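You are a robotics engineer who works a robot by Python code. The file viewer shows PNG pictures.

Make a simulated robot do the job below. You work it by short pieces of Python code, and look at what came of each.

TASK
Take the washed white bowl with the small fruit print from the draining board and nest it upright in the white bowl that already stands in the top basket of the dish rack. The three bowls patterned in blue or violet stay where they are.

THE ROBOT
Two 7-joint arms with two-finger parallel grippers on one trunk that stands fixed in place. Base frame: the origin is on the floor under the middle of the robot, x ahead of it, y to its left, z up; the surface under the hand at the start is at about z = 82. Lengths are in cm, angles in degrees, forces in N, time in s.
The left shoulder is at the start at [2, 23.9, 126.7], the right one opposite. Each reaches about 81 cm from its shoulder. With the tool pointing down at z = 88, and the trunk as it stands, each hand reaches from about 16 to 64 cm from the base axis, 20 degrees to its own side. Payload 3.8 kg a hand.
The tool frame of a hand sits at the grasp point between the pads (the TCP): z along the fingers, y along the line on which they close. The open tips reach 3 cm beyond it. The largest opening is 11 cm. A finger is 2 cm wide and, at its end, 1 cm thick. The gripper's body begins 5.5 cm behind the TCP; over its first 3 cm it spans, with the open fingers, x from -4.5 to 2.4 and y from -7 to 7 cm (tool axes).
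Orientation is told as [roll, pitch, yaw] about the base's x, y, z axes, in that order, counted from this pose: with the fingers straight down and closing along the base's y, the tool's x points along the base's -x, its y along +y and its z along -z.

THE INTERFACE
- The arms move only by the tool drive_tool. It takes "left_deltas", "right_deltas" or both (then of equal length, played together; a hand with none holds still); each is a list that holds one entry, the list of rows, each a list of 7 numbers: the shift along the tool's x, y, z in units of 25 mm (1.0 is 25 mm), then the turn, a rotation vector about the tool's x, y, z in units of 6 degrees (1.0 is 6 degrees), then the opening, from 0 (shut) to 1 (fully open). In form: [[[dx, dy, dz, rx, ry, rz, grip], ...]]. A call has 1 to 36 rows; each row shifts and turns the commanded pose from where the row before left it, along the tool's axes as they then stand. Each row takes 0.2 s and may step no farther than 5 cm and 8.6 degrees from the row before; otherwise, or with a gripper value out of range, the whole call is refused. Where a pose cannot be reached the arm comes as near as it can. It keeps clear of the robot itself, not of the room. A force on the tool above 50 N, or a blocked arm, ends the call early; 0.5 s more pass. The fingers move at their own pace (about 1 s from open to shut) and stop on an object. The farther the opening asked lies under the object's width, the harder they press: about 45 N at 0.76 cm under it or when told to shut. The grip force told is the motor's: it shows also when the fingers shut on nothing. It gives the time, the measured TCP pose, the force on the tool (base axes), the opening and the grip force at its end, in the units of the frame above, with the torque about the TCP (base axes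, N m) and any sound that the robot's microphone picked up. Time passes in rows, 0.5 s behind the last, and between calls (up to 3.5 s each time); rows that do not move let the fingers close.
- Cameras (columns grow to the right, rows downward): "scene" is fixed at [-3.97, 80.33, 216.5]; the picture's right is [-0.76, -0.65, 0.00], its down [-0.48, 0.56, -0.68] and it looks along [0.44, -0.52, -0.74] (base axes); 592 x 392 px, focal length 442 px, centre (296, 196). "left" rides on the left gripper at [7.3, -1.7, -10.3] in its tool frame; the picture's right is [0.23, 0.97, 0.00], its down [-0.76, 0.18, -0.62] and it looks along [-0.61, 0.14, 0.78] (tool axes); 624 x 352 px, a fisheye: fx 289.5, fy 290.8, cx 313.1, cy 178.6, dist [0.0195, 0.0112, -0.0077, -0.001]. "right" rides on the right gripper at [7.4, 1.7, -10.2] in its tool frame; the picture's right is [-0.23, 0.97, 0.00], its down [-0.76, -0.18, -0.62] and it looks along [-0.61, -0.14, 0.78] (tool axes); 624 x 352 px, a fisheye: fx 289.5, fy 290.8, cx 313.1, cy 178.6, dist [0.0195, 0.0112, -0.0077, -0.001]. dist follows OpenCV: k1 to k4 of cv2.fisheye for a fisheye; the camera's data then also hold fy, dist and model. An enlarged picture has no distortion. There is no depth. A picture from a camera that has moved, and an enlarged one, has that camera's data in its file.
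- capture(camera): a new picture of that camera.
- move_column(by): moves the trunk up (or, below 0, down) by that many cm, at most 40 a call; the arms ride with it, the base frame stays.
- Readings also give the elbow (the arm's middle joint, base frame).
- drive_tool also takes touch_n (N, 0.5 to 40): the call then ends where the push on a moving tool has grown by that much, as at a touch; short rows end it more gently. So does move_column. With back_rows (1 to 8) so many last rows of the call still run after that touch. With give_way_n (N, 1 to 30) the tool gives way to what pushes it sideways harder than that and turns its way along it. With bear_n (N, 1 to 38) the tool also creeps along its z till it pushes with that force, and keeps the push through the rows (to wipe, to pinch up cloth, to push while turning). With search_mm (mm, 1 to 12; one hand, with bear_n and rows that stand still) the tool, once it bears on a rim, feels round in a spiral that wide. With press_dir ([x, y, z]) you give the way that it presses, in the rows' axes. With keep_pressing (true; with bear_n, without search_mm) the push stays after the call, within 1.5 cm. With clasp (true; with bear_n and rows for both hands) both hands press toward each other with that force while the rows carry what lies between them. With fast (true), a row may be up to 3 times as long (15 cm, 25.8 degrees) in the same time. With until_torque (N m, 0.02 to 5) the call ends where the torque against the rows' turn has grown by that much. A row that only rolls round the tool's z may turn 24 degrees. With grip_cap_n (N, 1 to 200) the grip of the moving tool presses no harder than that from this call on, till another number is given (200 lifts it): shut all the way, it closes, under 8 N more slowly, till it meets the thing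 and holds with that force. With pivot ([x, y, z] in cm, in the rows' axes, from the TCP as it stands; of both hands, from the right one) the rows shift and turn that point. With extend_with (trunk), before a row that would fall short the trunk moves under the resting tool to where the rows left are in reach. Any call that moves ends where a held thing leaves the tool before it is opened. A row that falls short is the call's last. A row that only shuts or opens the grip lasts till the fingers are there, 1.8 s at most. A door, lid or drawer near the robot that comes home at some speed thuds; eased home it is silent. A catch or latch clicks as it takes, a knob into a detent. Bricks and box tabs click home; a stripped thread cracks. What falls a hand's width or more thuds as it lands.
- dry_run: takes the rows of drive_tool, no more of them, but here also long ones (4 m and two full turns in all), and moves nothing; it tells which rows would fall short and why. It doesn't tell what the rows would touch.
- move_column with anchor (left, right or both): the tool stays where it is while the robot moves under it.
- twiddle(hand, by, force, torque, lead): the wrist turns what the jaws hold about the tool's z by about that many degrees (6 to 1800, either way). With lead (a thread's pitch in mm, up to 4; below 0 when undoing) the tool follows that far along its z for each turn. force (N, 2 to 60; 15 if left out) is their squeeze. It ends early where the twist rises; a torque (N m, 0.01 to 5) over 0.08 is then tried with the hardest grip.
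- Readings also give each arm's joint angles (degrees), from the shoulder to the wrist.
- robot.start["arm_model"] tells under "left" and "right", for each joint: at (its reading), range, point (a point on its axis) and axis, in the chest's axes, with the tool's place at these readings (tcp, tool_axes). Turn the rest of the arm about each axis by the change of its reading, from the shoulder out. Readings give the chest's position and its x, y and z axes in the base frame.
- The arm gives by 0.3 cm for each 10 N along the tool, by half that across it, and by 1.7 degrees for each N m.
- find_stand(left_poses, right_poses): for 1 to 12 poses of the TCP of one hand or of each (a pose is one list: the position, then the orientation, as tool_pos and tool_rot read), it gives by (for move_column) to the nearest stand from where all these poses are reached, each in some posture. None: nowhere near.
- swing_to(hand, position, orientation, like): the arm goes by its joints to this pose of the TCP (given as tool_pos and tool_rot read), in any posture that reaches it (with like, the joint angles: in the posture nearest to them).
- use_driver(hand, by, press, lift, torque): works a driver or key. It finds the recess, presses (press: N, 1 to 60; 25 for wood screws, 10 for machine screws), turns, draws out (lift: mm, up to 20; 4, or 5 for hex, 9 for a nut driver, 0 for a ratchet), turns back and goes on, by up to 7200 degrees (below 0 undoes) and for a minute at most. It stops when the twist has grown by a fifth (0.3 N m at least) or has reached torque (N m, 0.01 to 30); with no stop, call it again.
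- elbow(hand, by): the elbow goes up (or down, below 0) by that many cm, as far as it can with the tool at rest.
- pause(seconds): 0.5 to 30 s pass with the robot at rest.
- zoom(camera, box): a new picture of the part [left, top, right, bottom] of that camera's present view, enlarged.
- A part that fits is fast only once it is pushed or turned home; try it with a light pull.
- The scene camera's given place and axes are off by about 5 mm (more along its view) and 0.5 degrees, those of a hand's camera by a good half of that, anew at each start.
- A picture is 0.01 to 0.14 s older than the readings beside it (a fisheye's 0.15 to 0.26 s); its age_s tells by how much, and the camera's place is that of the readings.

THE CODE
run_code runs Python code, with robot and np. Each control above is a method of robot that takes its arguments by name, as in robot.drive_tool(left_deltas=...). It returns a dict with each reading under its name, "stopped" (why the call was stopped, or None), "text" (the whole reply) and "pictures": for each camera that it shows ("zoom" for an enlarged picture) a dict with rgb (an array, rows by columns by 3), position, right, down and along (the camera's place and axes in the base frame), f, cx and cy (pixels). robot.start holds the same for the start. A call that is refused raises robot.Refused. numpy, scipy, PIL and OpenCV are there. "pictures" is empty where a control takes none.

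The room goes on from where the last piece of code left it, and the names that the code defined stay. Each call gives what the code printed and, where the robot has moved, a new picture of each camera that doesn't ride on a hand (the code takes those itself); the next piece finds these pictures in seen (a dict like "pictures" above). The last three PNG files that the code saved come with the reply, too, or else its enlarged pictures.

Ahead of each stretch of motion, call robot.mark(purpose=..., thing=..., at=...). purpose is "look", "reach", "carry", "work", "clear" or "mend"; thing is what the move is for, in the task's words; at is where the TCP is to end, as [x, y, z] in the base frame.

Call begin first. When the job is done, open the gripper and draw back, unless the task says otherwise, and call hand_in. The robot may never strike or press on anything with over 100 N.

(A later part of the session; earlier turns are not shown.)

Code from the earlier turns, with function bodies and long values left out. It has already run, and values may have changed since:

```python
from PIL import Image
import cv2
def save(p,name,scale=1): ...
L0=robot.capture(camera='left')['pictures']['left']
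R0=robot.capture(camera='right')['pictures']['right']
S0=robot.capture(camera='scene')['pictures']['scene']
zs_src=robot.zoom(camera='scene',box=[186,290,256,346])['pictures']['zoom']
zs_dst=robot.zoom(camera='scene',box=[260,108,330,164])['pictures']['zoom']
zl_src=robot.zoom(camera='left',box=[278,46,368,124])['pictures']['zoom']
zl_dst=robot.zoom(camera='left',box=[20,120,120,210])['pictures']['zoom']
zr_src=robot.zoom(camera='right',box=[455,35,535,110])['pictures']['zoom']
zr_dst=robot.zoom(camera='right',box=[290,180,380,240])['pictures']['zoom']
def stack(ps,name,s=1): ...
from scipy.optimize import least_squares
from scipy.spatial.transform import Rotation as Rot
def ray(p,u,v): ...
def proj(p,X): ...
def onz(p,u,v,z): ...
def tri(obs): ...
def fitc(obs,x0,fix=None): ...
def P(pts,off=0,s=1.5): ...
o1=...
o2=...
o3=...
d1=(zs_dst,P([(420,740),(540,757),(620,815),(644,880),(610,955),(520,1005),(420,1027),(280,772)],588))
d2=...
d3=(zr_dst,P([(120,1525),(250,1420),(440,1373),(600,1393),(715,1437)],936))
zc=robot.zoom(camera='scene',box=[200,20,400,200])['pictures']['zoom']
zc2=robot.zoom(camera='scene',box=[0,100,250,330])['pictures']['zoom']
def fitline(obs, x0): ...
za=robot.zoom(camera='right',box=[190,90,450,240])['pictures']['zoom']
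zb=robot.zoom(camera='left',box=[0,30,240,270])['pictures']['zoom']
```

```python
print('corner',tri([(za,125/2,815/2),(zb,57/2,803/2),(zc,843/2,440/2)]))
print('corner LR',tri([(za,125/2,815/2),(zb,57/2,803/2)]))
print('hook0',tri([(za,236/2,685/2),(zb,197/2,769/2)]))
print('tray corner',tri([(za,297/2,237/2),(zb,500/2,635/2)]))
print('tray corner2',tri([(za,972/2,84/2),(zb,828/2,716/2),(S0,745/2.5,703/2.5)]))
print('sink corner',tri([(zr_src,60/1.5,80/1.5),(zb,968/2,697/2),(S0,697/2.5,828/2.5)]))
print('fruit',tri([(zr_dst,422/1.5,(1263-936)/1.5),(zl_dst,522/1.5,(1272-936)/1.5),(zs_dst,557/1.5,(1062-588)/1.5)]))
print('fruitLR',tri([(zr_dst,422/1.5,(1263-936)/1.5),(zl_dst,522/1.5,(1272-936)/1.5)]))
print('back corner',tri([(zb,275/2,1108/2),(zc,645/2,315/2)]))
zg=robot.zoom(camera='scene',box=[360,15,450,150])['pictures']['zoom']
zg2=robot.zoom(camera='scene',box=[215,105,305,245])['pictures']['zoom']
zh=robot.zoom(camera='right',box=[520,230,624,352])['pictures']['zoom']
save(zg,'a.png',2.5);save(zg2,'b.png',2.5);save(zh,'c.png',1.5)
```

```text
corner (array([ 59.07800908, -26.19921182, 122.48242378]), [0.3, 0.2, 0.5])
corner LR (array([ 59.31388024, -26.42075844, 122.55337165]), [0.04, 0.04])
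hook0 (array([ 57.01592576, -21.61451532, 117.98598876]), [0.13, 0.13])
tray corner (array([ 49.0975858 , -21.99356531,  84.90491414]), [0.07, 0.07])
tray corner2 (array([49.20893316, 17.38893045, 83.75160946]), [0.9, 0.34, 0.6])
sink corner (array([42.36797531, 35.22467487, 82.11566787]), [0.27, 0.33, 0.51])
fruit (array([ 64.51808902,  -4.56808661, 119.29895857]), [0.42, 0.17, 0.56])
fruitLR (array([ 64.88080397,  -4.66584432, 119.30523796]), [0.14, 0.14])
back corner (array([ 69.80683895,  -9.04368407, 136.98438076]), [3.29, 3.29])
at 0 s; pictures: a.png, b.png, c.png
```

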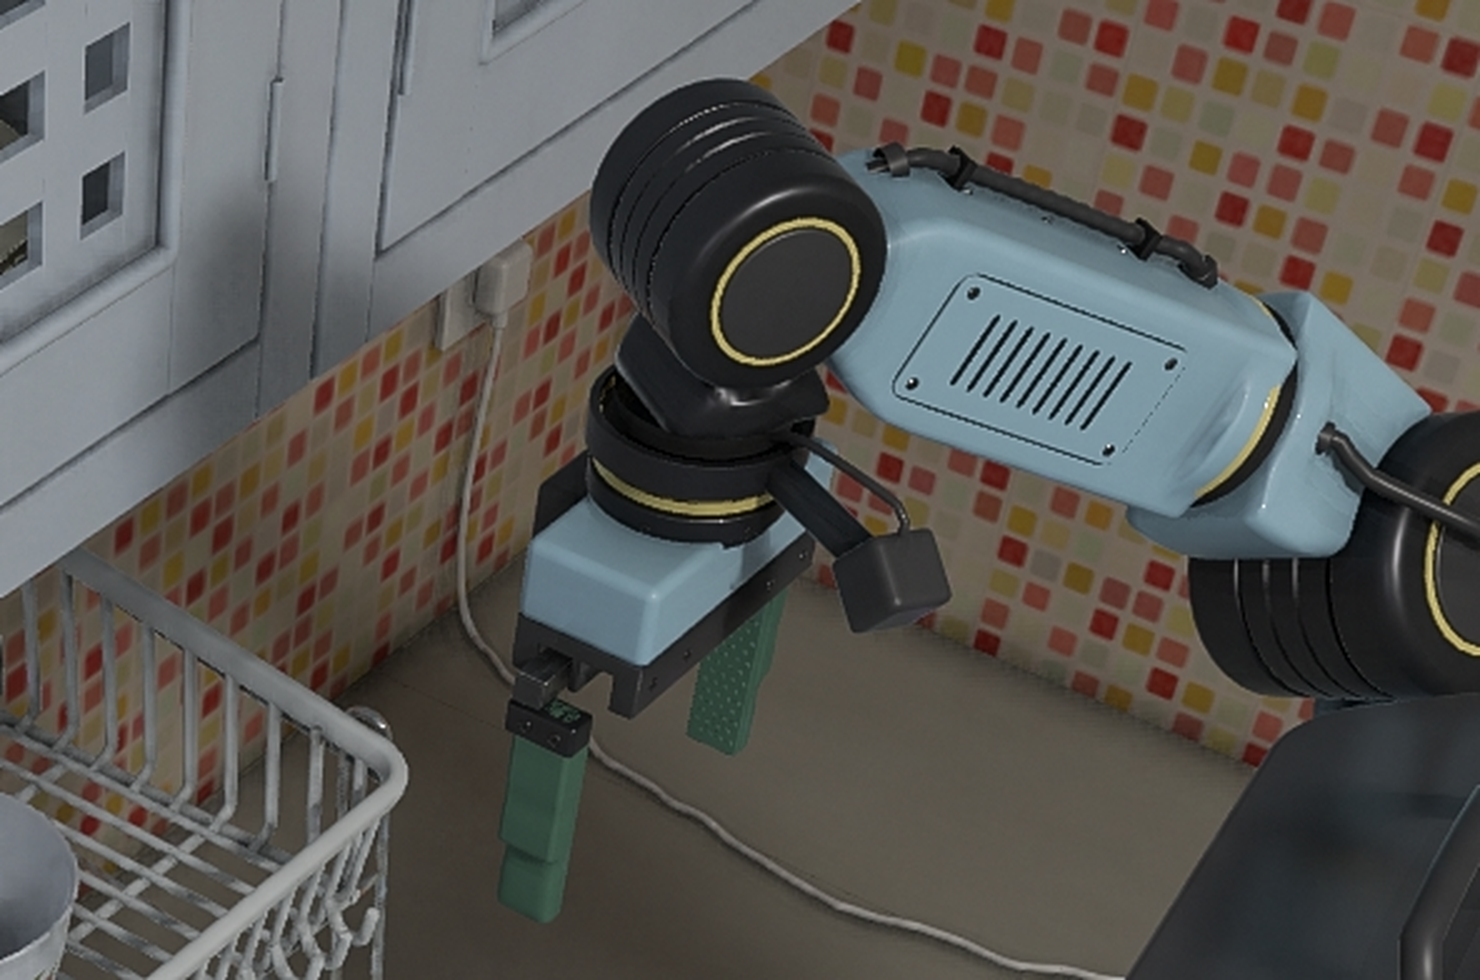

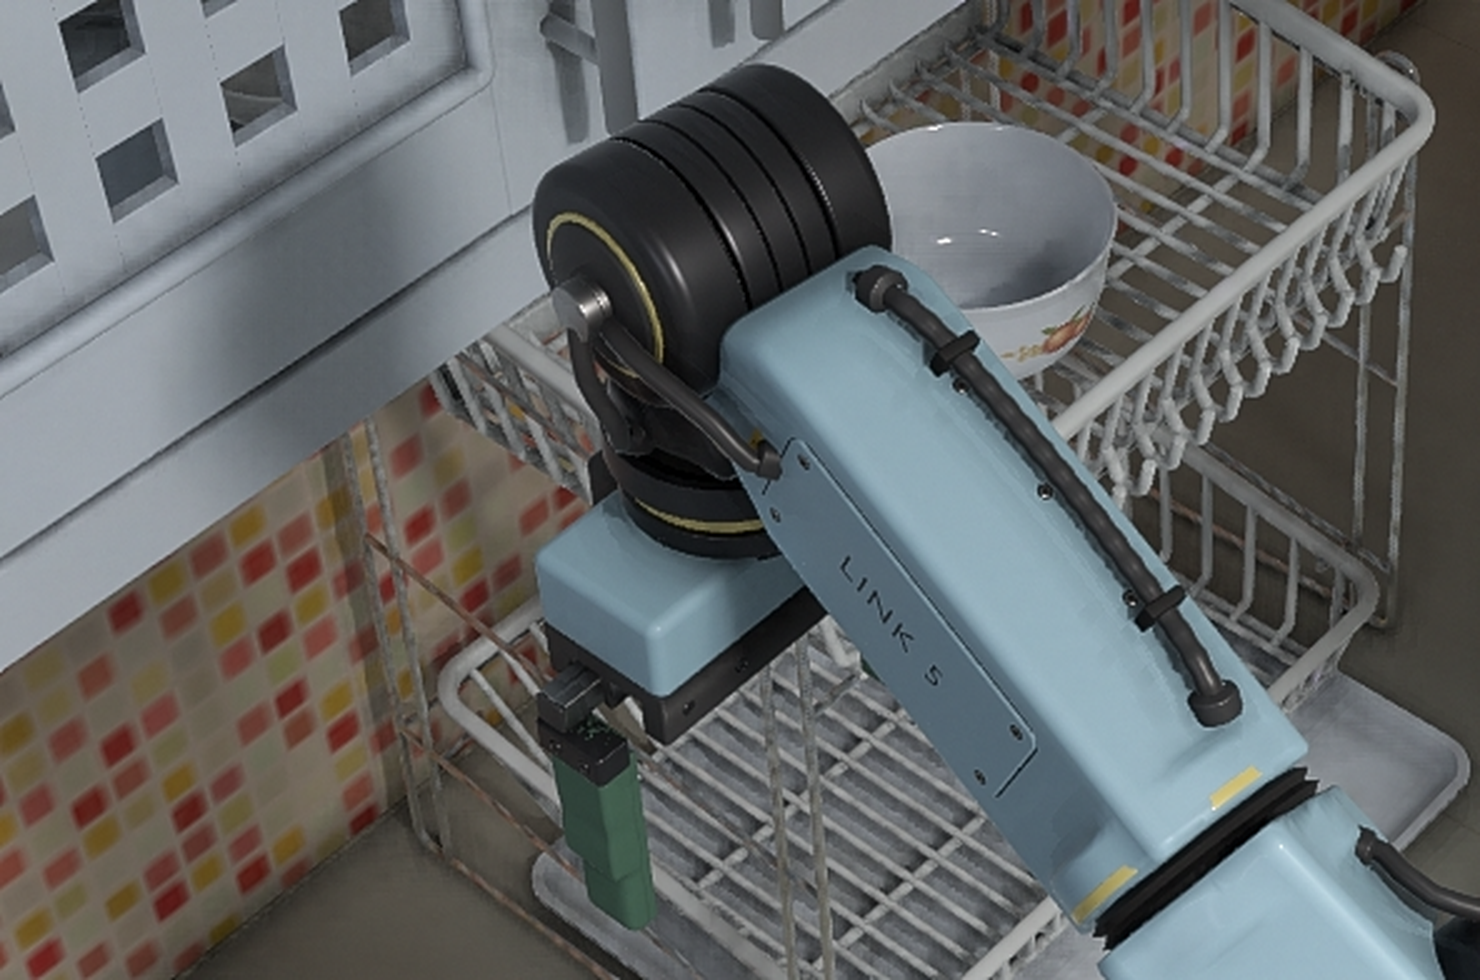

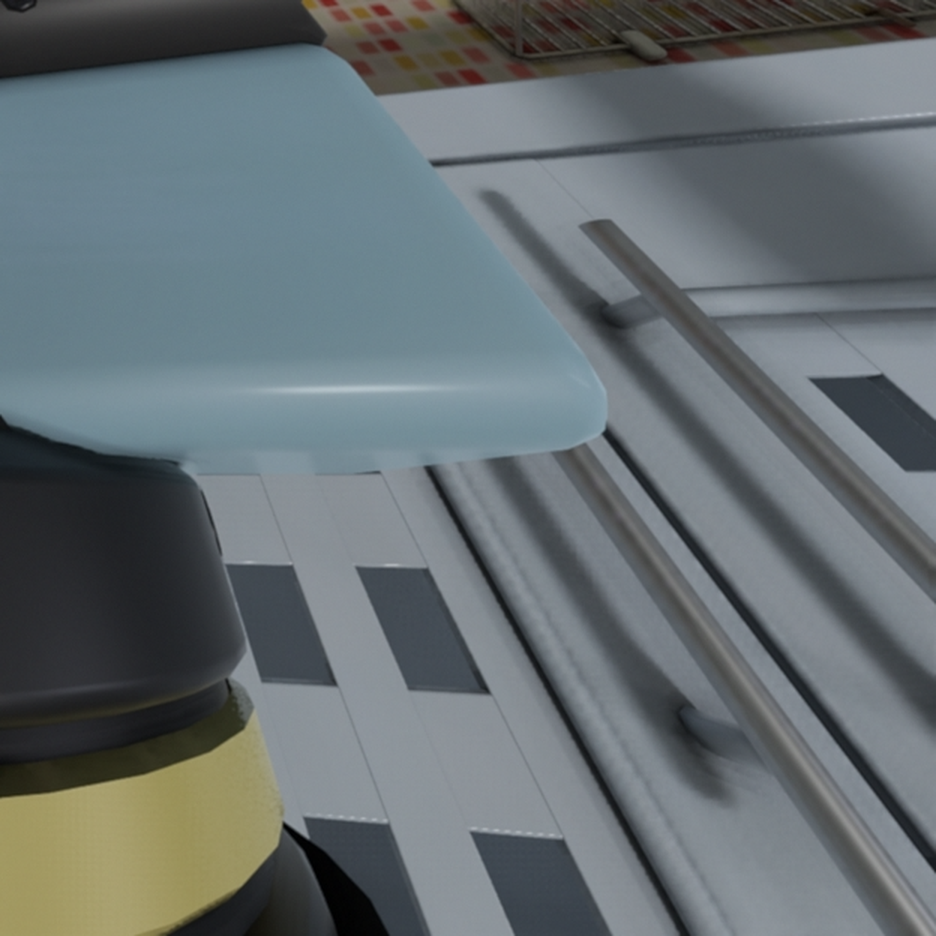

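```python
def env(o,sil,x0,R=7.0):
    c,_=fitc([o],x0,fix={3:R}); print('c',c,_)
    out=[]
    for d in np.arange(0,8.1,0.5):
        out.append(min(np.hypot(*(onz(o[0],u,v,c[2]-d)[:2]-c[:2])) for u,v in sil))
    print(np.round(out,2))
env(o1,P([(450,528),(360,510),(550,505),(620,450),(660,385),(300,470)]),[57,45,90,7])
env(d2,P([(460,1248),(560,1255),(660,1295),(740,1355),(778,1430),(380,1268),(300,1296)],936),[70,-5,123,7])
env(o3,P([(400,306),(300,328),(220,385),(170,460),(152,530),(165,600),(190,648)]),[57,45,90,7])
env(d1,P([(500,1125),(560,1092),(600,1045),(622,995),(634,940)],588),[70,-5,123,7])
print(fitc([o2],[57,45,90,7],fix={3:7.0}))
# hand outline overlay
def Rtool(rot): return Rot.from_euler('xyz',rot,degrees=True).as_matrix()@np.diag([-1.,1,-1])
def boxedges(lo,hi):
    c=np.array([[x,y,z] for x in (lo[0],hi[0]) for y in (lo[1],hi[1]) for z in (lo[2],hi[2])])
    return [(c[i],c[j]) for i in range(8) for j in range(i+1,8) if np.sum(c[i]!=c[j])==1]
def drawsegs(p,segs,s=2.5,img=None,col=(255,0,0)):
    if img is None: img=cv2.resize(np.ascontiguousarray(p['rgb']).astype(np.uint8),None,fx=s,fy=s,interpolation=cv2.INTER_CUBIC)
    for a,b in segs:
        q=proj(p,np.linspace(a,b,6))*s
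        cv2.polylines(img,[q.round().astype(np.int32)],False,col,1,cv2.LINE_AA)
    return img
def circ(c,ax,r,n=36):
    ax=np.array(ax,float);ax/=np.linalg.norm(ax);u=np.cross(ax,[0.3,0.5,0.8]);u/=np.linalg.norm(u);v=np.cross(ax,u)
    t=np.linspace(0,2*np.pi,n+1);q=np.array(c)+r*(np.outer(np.cos(t),u)+np.outer(np.sin(t),v));return list(zip(q[:-1],q[1:]))
for hand,z,name in (('right',zg,'a.png'),('left',zg2,'b.png')):
    T=np.array(robot.start[hand+'_tool_pos']);R=Rtool(robot.start[hand+'_tool_rot'])
    segs=boxedges([-1,5.5,-5.5],[1,6.5,3])+boxedges([-1,-6.5,-5.5],[1,-5.5,3])+boxedges([-3,-5.8,-11],[2.4,5.8,-5.5])+circ([0,0,-12],[0,0,1],3.7)+circ([0,0,-14.5],[0,0,1],3.7)
    sy=1 if hand=='right' else -1
    segs+=boxedges([6.3,1.7*sy-1.7,-13],[10,1.7*sy+1.7,-9.5])
    segs=[(T+R@a,T+R@b) for a,b in segs]
    ax=np.array(robot.start['arm_model'][hand]['axis'][5]);W=T+R@[0,0,-19]
    segs+=circ(W+4*ax,ax,4)+circ(W-4*ax,ax,4)
    Image.fromarray(drawsegs(z,segs)).save(name)
```

```text
c [56.64 45.24 89.8   7.  ] 0.086
[7.36 7.21 7.05 6.91 6.77 6.64 6.52 6.4  6.3  6.16 5.99 5.77 5.54 5.32
 5.09 4.86 4.64]
c [ 71.07  -5.51 122.96   7.  ] 0.069
[7.13 6.98 6.92 6.95 7.02 6.82 6.69 6.64 6.67 6.49 6.29 5.92 5.49 4.88
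 4.28 3.7  3.13]
c [57.81 44.74 90.83  7.  ] 0.095
[7.19 7.04 6.9  6.78 6.68 6.6  6.53 6.36 6.2  6.06 5.93 5.77 5.52 5.29
 4.99 4.68 4.38]
c [ 70.68  -5.79 122.12   7.  ] 0.089
[7.29 7.09 6.93 6.82 6.76 6.76 6.72 6.57 6.48 6.37 6.15 5.96 5.61 5.14
 4.67 4.23 3.81]
(array([57.66, 45.26, 90.31,  7.  ]), np.float64(0.052))
at 0 s; pictures: a.png, b.png
```

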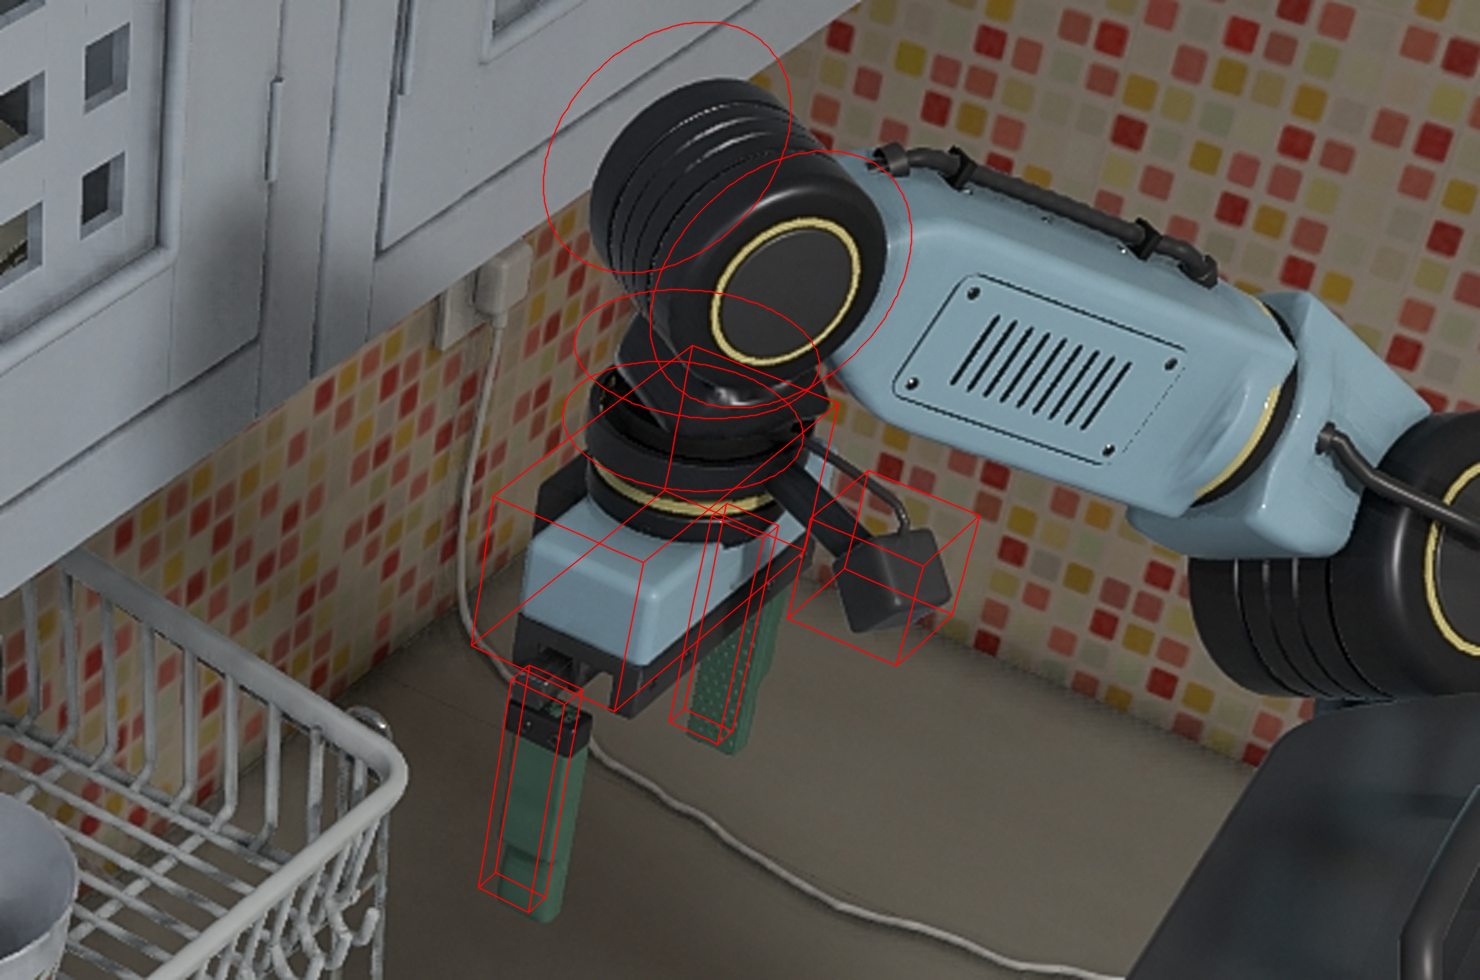

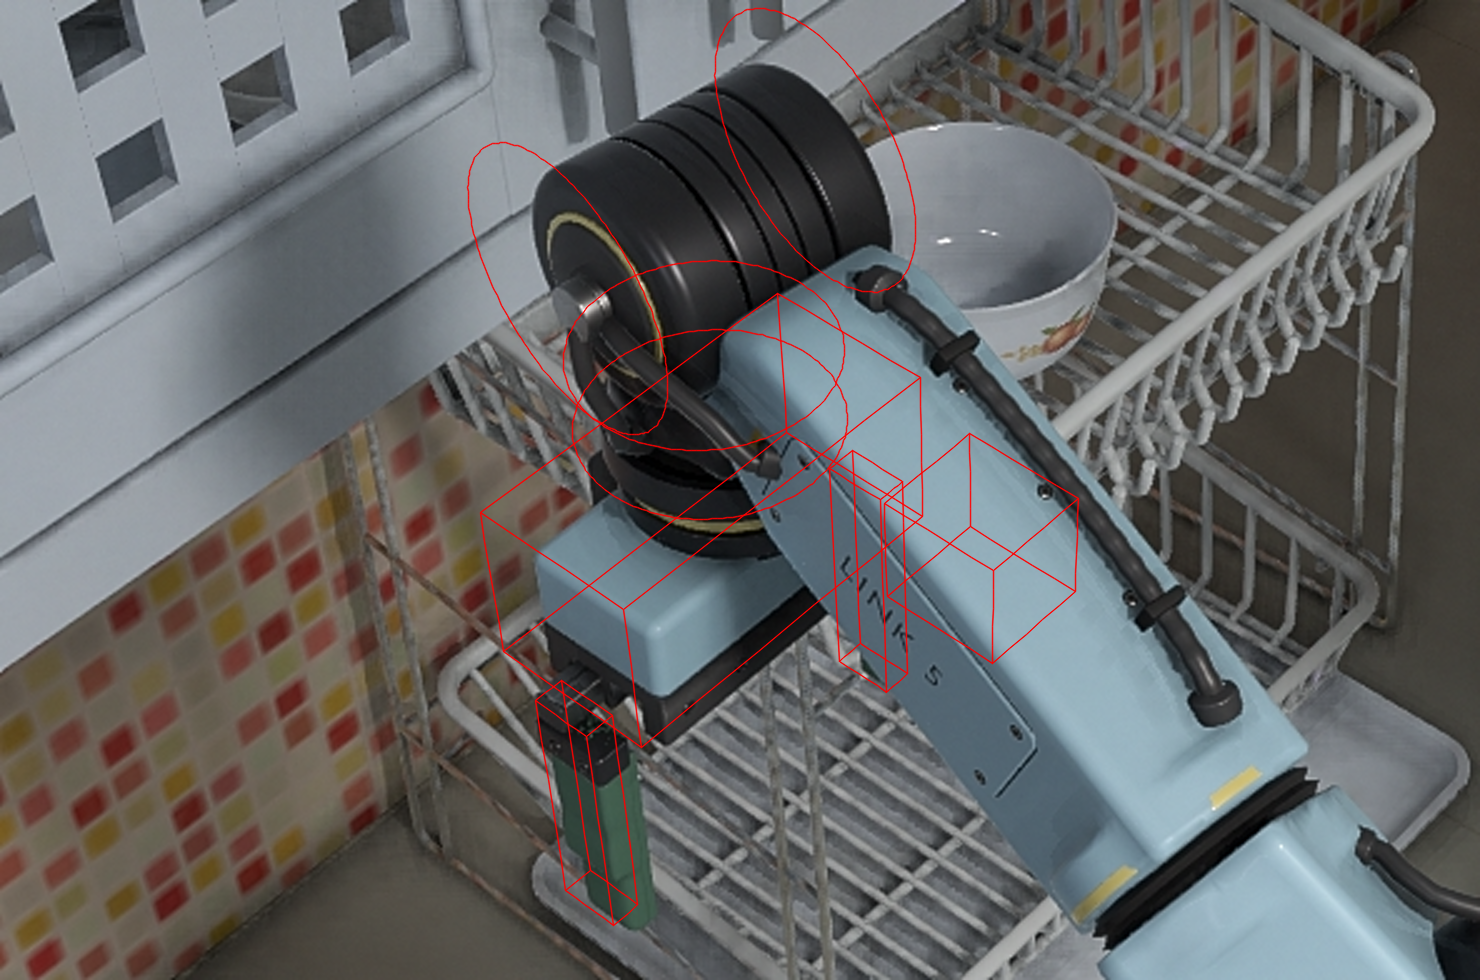

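```python
def grasp_frame(psi,alpha,beta=8,D=2.0,Rm=6.85):
    # heading psi, grasp on the right-hand side of the bowl; returns TCP offset from rim centre, and R
    ps,a,b=np.radians([psi,alpha,beta])
    s=np.array([np.cos(ps),np.sin(ps),0]); inn=np.array([-np.sin(ps),np.cos(ps),0]); up=np.array([0,0,1.])
    d=-np.cos(b)*up+np.sin(b)*inn; y=np.cos(b)*inn+np.sin(b)*up
    z=np.sin(a)*s+np.cos(a)*d; x=np.cross(y,z)
    sC=(D*np.tan(a)-2*np.cos(a))/2
    C=-Rm*inn+sC*s+D*d+0.1*y
    return C-3*z-1*x, np.c_[x,y,z]
def boxpts(lo,hi,n=5): 
    g=np.stack(np.meshgrid(*[np.linspace(l,h,n) for l,h in zip(lo,hi)]),-1).reshape(-1,3); return np.c_[g,np.zeros(len(g))]
parts={'fing':boxpts([-1,-3.2,-5.5],[1,3.2,3],7),'body':boxpts([-2.4,-5.6,-10],[2.4,5.6,-5.5],9),'motor':boxpts([-4.5,-3,-12],[-2,3,-5.5]),
 'flange':np.array([[0,0,z,3.5] for z in (-11,-13,-15)]),'wrist':np.array([[0,0,-19,5.0]]),
 'cam':np.array([[7.9,-1.85,-11.1,2.3],[5.5,-1.3,-11.8,1.2],[7,-1.6,-13.5,0.8]])}
def clear(T,R):
    o={}
    for k,q in parts.items():
        X=T+q[:,:3]@R.T
        cab=np.hypot(np.maximum(60.5-X[:,0],0),np.maximum(144.8-X[:,2],0))-q[:,3]
        rail=np.hypot(X[:,0]-58.7,np.maximum(X[:,2]-122.5,0))-0.7-q[:,3]
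        o[k]=(cab.min(),rail.min())
    return o
Cd=np.array([70.8,-5.4,123.0]); Cs=np.array([57.7,45.25,90.1])
for psi in (-20,-30,-40,-50,-60,-70):
    for al in (35,40,45,50,55):
        off,R=grasp_frame(psi,al)
        lo=clear(Cd+[0,0,2.0]+off,R); hi=clear(Cd+[0,0,9.5]+off,R)
        kr=min(lo,key=lambda k:lo[k][1]); kc=min(hi,key=lambda k:hi[k][0])
        W=Cd+[0,0,9.5]+off+R@[0,0,-19]
        print(psi,al,'rail',kr,round(lo[kr][1],1),'cab',kc,round(hi[kc][0],1),'W',W.round(1),'reach',np.linalg.norm(W-[2,23.9,126.7]).round(1))
```

```text
-20 35 rail body 5.5 cab flange -2.6 W [ 56.5  -9.8 148.9] reach 67.8
-20 40 rail body 4.9 cab flange -1.5 W [ 55.3  -9.2 147.9] reach 66.2
-20 45 rail cam 4.1 cab flange -0.3 W [ 54.1  -8.6 146.6] reach 64.6
-20 50 rail cam 3.2 cab motor 0.1 W [ 53.2  -8.1 145.3] reach 63.1
-20 55 rail cam 2.3 cab motor 0.9 W [ 52.4  -7.6 143.8] reach 61.8
-30 35 rail body 5.2 cab flange -2.1 W [ 55.9  -7.3 148.9] reach 66.2
-30 40 rail body 4.6 cab flange -1.0 W [ 54.8  -6.5 147.9] reach 64.5
-30 45 rail body 4.0 cab motor 0.0 W [ 53.8  -5.7 146.6] reach 62.9
-30 50 rail body 3.4 cab motor 0.1 W [ 53.   -5.  145.3] reach 61.5
-30 55 rail cam 2.6 cab motor 0.9 W [ 52.3  -4.3 143.8] reach 60.1
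-40 35 rail fing 4.3 cab flange -1.8 W [ 55.8  -4.7 148.9] reach 64.9
-40 40 rail fing 4.2 cab flange -0.8 W [ 54.9  -3.7 147.9] reach 63.3
-40 45 rail fing 4.0 cab motor 0.0 W [ 54.   -2.7 146.6] reach 61.8
-40 50 rail cam 3.3 cab motor 0.1 W [ 53.3  -1.9 145.3] reach 60.4
-40 55 rail cam 2.4 cab motor 0.9 W [ 52.7  -1.1 143.8] reach 59.1
-50 35 rail fing 3.4 cab flange -1.8 W [ 56.2  -2.1 148.9] reach 64.1
-50 40 rail fing 3.3 cab flange -0.9 W [ 55.4  -0.9 147.9] reach 62.6
-50 45 rail fing 3.3 cab flange -0.0 W [5.480e+01 1.000e-01 1.466e+02] reach 61.2
-50 50 rail cam 2.7 cab motor 0.1 W [ 54.2   1.1 145.3] reach 59.9
-50 55 rail cam 1.8 cab motor 0.9 W [ 53.7   1.9 143.8] reach 58.8
-60 35 rail fing 2.7 cab flange -2.1 W [ 57.    0.4 148.9] reach 63.8
-60 40 rail fing 2.7 cab flange -1.3 W [ 56.4   1.7 147.9] reach 62.5
-60 45 rail fing 2.7 cab flange -0.5 W [ 56.    2.8 146.6] reach 61.3
-60 50 rail cam 1.9 cab wrist -0.1 W [ 55.6   3.9 145.3] reach 60.1
-60 55 rail cam 0.8 cab wrist 0.3 W [ 55.3   4.8 143.8] reach 59.1
-70 35 rail fing 2.2 cab wrist -2.7 W [ 58.2   2.7 148.9] reach 64.1
-70 40 rail fing 2.2 cab wrist -2.4 W [ 57.9   4.1 147.9] reach 63.0
-70 45 rail fing 2.2 cab wrist -2.1 W [ 57.6   5.3 146.6] reach 61.9
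-70 50 rail cam 1.2 cab wrist -1.9 W [ 57.4   6.4 145.3] reach 61.0
-70 55 rail cam -0.1 cab wrist -1.6 W [ 57.3   7.3 143.8] reach 60.2
at 0 s; pictures: none, as the robot has not moved
```

```python
from scipy.spatial.transform import Slerp
from scipy.interpolate import CubicSpline, PchipInterpolator
parts['motor']=boxpts([-4.5,-2.2,-10],[-2,2.2,-5.5]); parts['flange'][:,3]=3.3
AM=robot.start['arm_model']['left']
def fk(q,chest=np.array([0,0,126.7])):
    R=np.eye(3);t=np.zeros(3);pts=[];axs=[]
    for i in range(7):
        p=R@np.array(AM['point'][i])+t;a=R@np.array(AM['axis'][i]);a/=np.linalg.norm(a)
        pts.append(p+chest);axs.append(a)
        Q=Rot.from_rotvec(a*np.radians(q[i]-AM['at'][i])).as_matrix()
        R=Q@R;t=Q@(t-p)+p
    return R@np.array(AM['tcp'])+t+chest,R@np.array(AM['tool_axes']).T,np.array(pts),np.array(axs)
lo_,hi_=np.array(AM['range']).T
def ik(T,R,q0,w=0.02):
    def res(q):
        t,r,_,_=fk(q);return np.r_[t-T,20*Rot.from_matrix(r@R.T).as_rotvec(),w*0.1*(q-q0),0.02*((q-(lo_+hi_)/2)/((hi_-lo_)/2))**3]
    s=least_squares(res,np.clip(q0,lo_+.01,hi_-.01),bounds=(lo_,hi_));return s.x,np.linalg.norm(s.fun[:6])
def torot(R): return Rot.from_matrix(R@np.diag([-1.,1,-1])).as_euler('xyz',degrees=True)
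def rows(T0,R0,poses):
    out=[]
    for T,R,g in poses:
        d=R0.T@(T-T0)/2.5; r=np.degrees(Rot.from_matrix(R0.T@R).as_rotvec())/6
        out.append([float(v) for v in np.r_[d,r,g]]);T0,R0=T,R
    return out
def chk(rw):
    a=np.array(rw);return len(a),round(np.linalg.norm(a[:,:3],axis=1).max()*2.5,2),round(np.linalg.norm(a[:,3:6],axis=1).max()*6,2)
def ease(n,a=0.25):
    t=(np.arange(n)+0.5)/n;v=np.minimum(1,np.minimum(t/a,(1-t)/a));v=np.sin(v*np.pi/2);s=np.cumsum(v);return s/s[-1]
def bez(Pts,s):
    Pts=np.array(Pts,float);u=np.linspace(0,1,400)
    from scipy.special import comb
    n=len(Pts)-1;B=sum(comb(n,k)*np.outer(u**k*(1-u)**(n-k),Pts[k]) for k in range(n+1))
    L=np.r_[0,np.cumsum(np.linalg.norm(np.diff(B,axis=0),axis=1))];L/=L[-1]
    return np.stack([np.interp(s,L,B[:,i]) for i in range(3)],1)
def slerp(Ra,Rb,s): return Slerp([0,1],Rot.from_matrix([Ra,Rb]))(np.clip(s,0,1)).as_matrix()
def pose(r): return np.array(r['left_tool_pos']),Rtool(r['left_tool_rot'])
T0,Rs0=pose(robot.start)
def plan(psiS,psiD=-38,al=55):
    off,Rg=grasp_frame(psiS,al);Tg=Cs+off;Tp=Tg-7*Rg[:,2]+[0,0,2.0]
    s=ease(20);X=bez([T0,T0+[0,0,-25],Tp+[-4,1,10],Tp],s)
    A=[(x,r,1-0.6*min(1,k*1.2)) for x,r,k in zip(X,slerp(Rs0,Rg,s),s)]
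    offd,Rd=grasp_frame(psiD,al)
    s=ease(30);Cc=bez([Cs,Cs+[0,0,25],[46,42,135],[50,22,136],[58,8,133]],s)
    B=[]
    for c,k in zip(Cc,s):
        o,r=grasp_frame(psiS+(psiD-psiS)*k,al);B.append((c+o,r,0))
    Cq=[(Cd+[0,0,9.5]+offd,Rd,0),(Cd+[0,0,2]+offd,Rd,0)]
    return A,[(Tg,Rg,0.4)],B,Cq
for psiS in (-10,-38):
    A,G,B,Cq=plan(psiS)
    q=np.array(robot.start['left_joint angles'])
    print('psi',psiS,chk(rows(T0,Rs0,A)))
    for i,(T,R,g) in enumerate(A+G+B+Cq):
        q,e=ik(T,R,q)
        if i%4==0 or i>49: print(i,T.round(1),q.round(0),round(e,2),'elbow',fk(q)[2][3].round(0))
    r=robot.dry_run(left_deltas=[rows(T0,Rs0,A+G+B[3::4]+B[-1:]+Cq)]);print(r['text'])
```

```text
psi -10 (20, np.float64(3.14), np.float64(3.47))
0 [ 41.2  39.1 146.5] [ -22.  145.   38.   58.  134. -114.    8.] 0.0 elbow [ 15.  41. 151.]
4 [ 41.4  39.1 137. ] [-16. 130.  36.  89. 125. -92.  18.] 0.0 elbow [ 10.  47. 147.]
8 [ 42.6  39.3 124.5] [-15. 114.  28. 113. 102. -71.  28.] 0.0 elbow [  8.  53. 140.]
12 [ 44.9  39.5 112.2] [-26. 103.  20. 123.  69. -49.  40.] 0.0 elbow [  8.  55. 133.]
16 [ 48.3  39.4 100.5] [-66. 106.  34. 115.  14. -30.  80.] 0.0 elbow [ 13.  54. 129.]
20 [55.5 38.7 90.6] [-66. 147.   1.  98. -30. -32. 162.] 5.18 elbow [ 28.  41. 135.]
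24 [55.2 38.7 95.2] [-66. 147.   1.  98. -34. -36. 165.] 1.24 elbow [ 28.  41. 135.]
28 [ 53.4  38.3 105.8] [-47. 140.  -2. 108. -38. -26. 159.] 0.0 elbow [ 22.  45. 142.]
32 [ 50.6  36.2 116.8] [-23. 139.  -6. 117. -36. -12. 156.] 0.0 elbow [ 14.  45. 148.]
36 [ 47.8  31.2 126.7] [ -6. 144.  -3. 122. -31.   1. 157.] 0.0 elbow [  8.  43. 152.]
40 [ 47.   22.1 133.1] [ -5. 147.  11. 120. -37.  11. 172.] 0.95 elbow [  7.  41. 154.]
44 [ 49.3  11.5 134.6] [-19. 147.  31. 111. -37.  16. 172.] 3.72 elbow [ 14.  40. 152.]
48 [ 52.5   4.2 133.8] [-37. 147.  49. 101. -45.  21. 172.] 5.95 elbow [ 21.  40. 148.]
50 [ 53.    3.3 133.5] [-40. 147.  52.  99. -47.  22. 172.] 6.28 elbow [ 22.  39. 147.]
51 [ 65.8 -10.1 133. ] [-66. 147.  76.  88. -67.  20. 172.] 16.72 elbow [ 28.  39. 138.]
52 [ 65.8 -10.1 125.5] [-66. 147.  68.  91. -65.  15. 172.] 16.88 elbow [ 29.  39. 137.]
left hand would fall short: row 21, 22, 26, 27, 28, 29, 30, 31 (row 21: joint 1, 2 at its end (1 is at the shoulder); short by 6.0 cm and 0.0 degrees; another posture of the arm reaches the last pose; with extend_with the robot looks for a place from which the rows are in reach)
psi -38 (20, np.float64(3.14), np.float64(4.17))
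0 [ 41.2  39.1 146.5] [ -22.  145.   38.   58.  135. -114.    8.] 0.0 elbow [ 15.  41. 151.]
4 [ 41.3  39.3 137. ] [-17. 128.  37.  88. 126. -93.  13.] 0.0 elbow [ 10.  48. 147.]
8 [ 42.1  40.5 124.6] [-15. 107.  31. 109. 107. -74.  10.] 0.0 elbow [  7.  54. 136.]
12 [ 43.6  42.3 112.2] [-20.  87.  23. 114.  90. -55.  -5.] 0.0 elbow [  4.  56. 125.]
16 [ 46.4  43.7 100.5] [ -4.  71.  -4. 101.  94. -39. -39.] 0.0 elbow [  4.  54. 116.]
20 [52.7 40.5 90.6] [ 14.  49. -16.  79.  90. -41. -61.] 0.0 elbow [ 10.  48. 106.]
24 [52.5 40.5 95.2] [ 14.  53. -15.  86.  88. -42. -52.] 0.0 elbow [ 10.  49. 108.]
28 [ 51.3  39.8 105.8] [ 15.  64. -11.  99.  87. -47. -36.] 0.0 elbow [  9.  52. 113.]
32 [ 49.   37.5 116.8] [ 22.  72.  -8. 110.  88. -55. -20.] 0.0 elbow [  9.  54. 118.]
36 [ 46.6  32.2 126.7] [ 45.  68. -14. 118.  85. -71.  -4.] 0.0 elbow [ 13.  54. 120.]
40 [ 46.3  22.8 133.1] [ 70.  52. -27. 120.  76. -86.  13.] 0.0 elbow [ 22.  49. 122.]
44 [ 49.   11.8 134.6] [ 81.  35. -40. 114.  65. -90.  23.] 0.0 elbow [ 30.  41. 124.]
48 [ 52.4   4.3 133.8] [ 84.  23. -48. 104.  57. -86.  25.] 0.0 elbow [ 33.  35. 125.]
50 [ 53.    3.3 133.5] [ 84.  22. -49. 103.  56. -86.  25.] 0.0 elbow [ 33.  34. 126.]
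51 [ 65.8 -10.1 133. ] [ 95.  -8. -55.  47.  52. -65.   8.] 0.0 elbow [ 33.  17. 131.]
52 [ 65.8 -10.1 125.5] [ 85.  -4. -58.  56.  47. -61.  13.] 0.0 elbow [ 34.  19. 126.]
every row is in reach
at 0 s; pictures: scene
```

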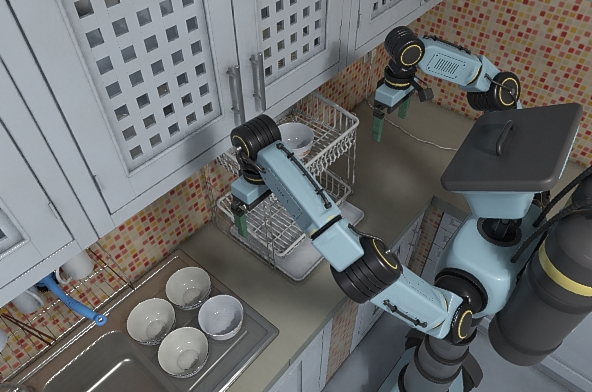

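```python
PSI,AL=-38,55
off,Rg=grasp_frame(PSI,AL);Tg=Cs+off;Tp=Tg-7*Rg[:,2]+[0,0,2.0]
s=ease(18);X=bez([T0,T0+[0,0,-25],Tp+[-4,2,10],Tp],s)
A=[(x,r,1-0.6*min(1,k*1.2)) for x,r,k in zip(X,slerp(Rs0,Rg,s),s)]
rw=rows(T0,Rs0,A);print(chk(rw),Tg,Tp,torot(Rg))
d=robot.dry_run(left_deltas=[rw+rows(Tp,Rg,[(Tg,Rg,0.4)])]);print(d['text'])
if 'every row' in d['text']:
    robot.mark(purpose='reach',thing='white bowl with the small fruit print',at=[float(v) for v in Tg])
    r=robot.drive_tool(left_deltas=[rw]);print(r['text'])
    L1=robot.capture(camera='left')['pictures']['left'];save(L1,'a.png',2)
```

```text
(18, np.float64(3.49), np.float64(4.64)) [52.68632108 40.50465715 90.64854458] [47.82379442 43.59457115 96.62450558] [ 13.76767725 -54.2113924  -49.24159026]
every row is in reach
t: 4.1
left_tool_pos: [47.73, 43.55, 96.52]
left_tool_rot: [14.1, -54.3, -49.7]
left_ft_force: [-0.6, 0.2, 0.4]
left_ft_torque: [0.01, 0.03, 0.0]
left_grip_width: 4.41
left_grip_force: 0.0
left_joint angles: [-0.1, 61.7, -6.5, 92.6, 98.0, -39.1, -56.2]
left_elbow: [4.95, 51.77, 110.88]
right_tool_pos: [35.66, -1.41, 149.69]
right_tool_rot: [0.1, 0.0, -0.1]
right_ft_force: [0.4, -0.5, 0.2]
right_ft_torque: [-0.02, -0.02, -0.02]
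right_grip_width: 10.99
right_grip_force: 0.0
right_joint angles: [148.4, 1.4, -105.6, 52.1, 145.7, -115.2, 55.6]
right_elbow: [19.22, -21.71, 153.39]
left joints allow a turn about the tool's z of: [110.0, -240.0]
trunk travel left (down, up): [-36.4, 20.6]
chest position: [-0.03, -0.01, 126.77]
chest axes: [[1.0, 0.0, 0.0], [0.0, 1.0, 0.0001], [0.0, -0.0001, 1.0]]
at 4 s; pictures: scene, a.png
```

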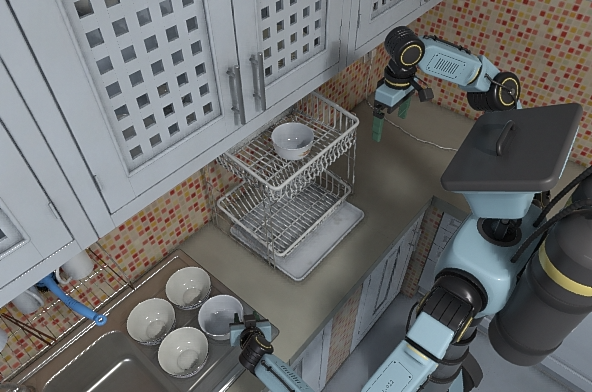

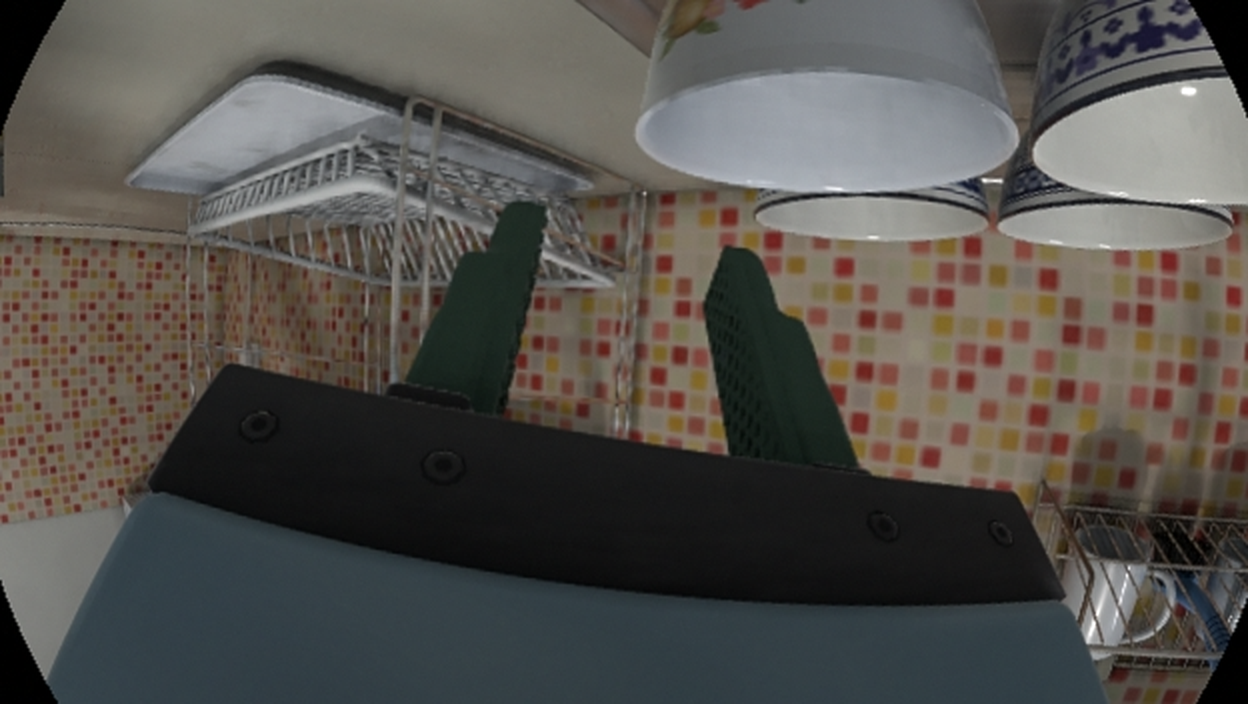

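```python
z1s=robot.zoom(camera='left',box=[300,0,530,130])['pictures']['zoom'];save(z1s,'a.png',2)
print({k:(v if k!='rgb' else np.shape(v)) for k,v in z1s.items()})
zs2=robot.zoom(camera='scene',box=[210,85,370,205])['pictures']['zoom'];save(zs2,'b.png',2.5)
zs3=robot.zoom(camera='scene',box=[260,112,330,168])['pictures']['zoom'];save(zs3,'c.png',2)
o4=(L1,P([(636,132),(660,102),(720,80),(820,68),(920,78),(990,103),(1019,133),(990,167),(920,186),(830,192),(740,184),(670,164)],0,2))
print(fitc([o2,o4],[57,45,90,7]),fitc([o2,o3,o4],[57,45,90,7]),fitc([o4],[57,45,90,7],fix={3:7.0}))
```

```text
{'position': array([36.92, 49.91, 95.98]), 'right': array([ 0.51  ,  0.8589, -0.0466]), 'down': array([-0.0373,  0.0763,  0.9964]), 'along': array([ 0.8594, -0.5065,  0.071 ]), 'f': 551.6, 'cx': 28.2, 'cy': 602.6, 'age_s': 0.221, 'rgb': (624, 624, 3)}
(array([58.04, 45.47, 89.32,  7.11]), np.float64(0.135)) (array([58.22, 45.55, 89.28,  7.13]), np.float64(0.196)) (array([57.73, 45.65, 89.42,  7.  ]), np.float64(0.141))
at 4 s; pictures: a.png, b.png, c.png
```

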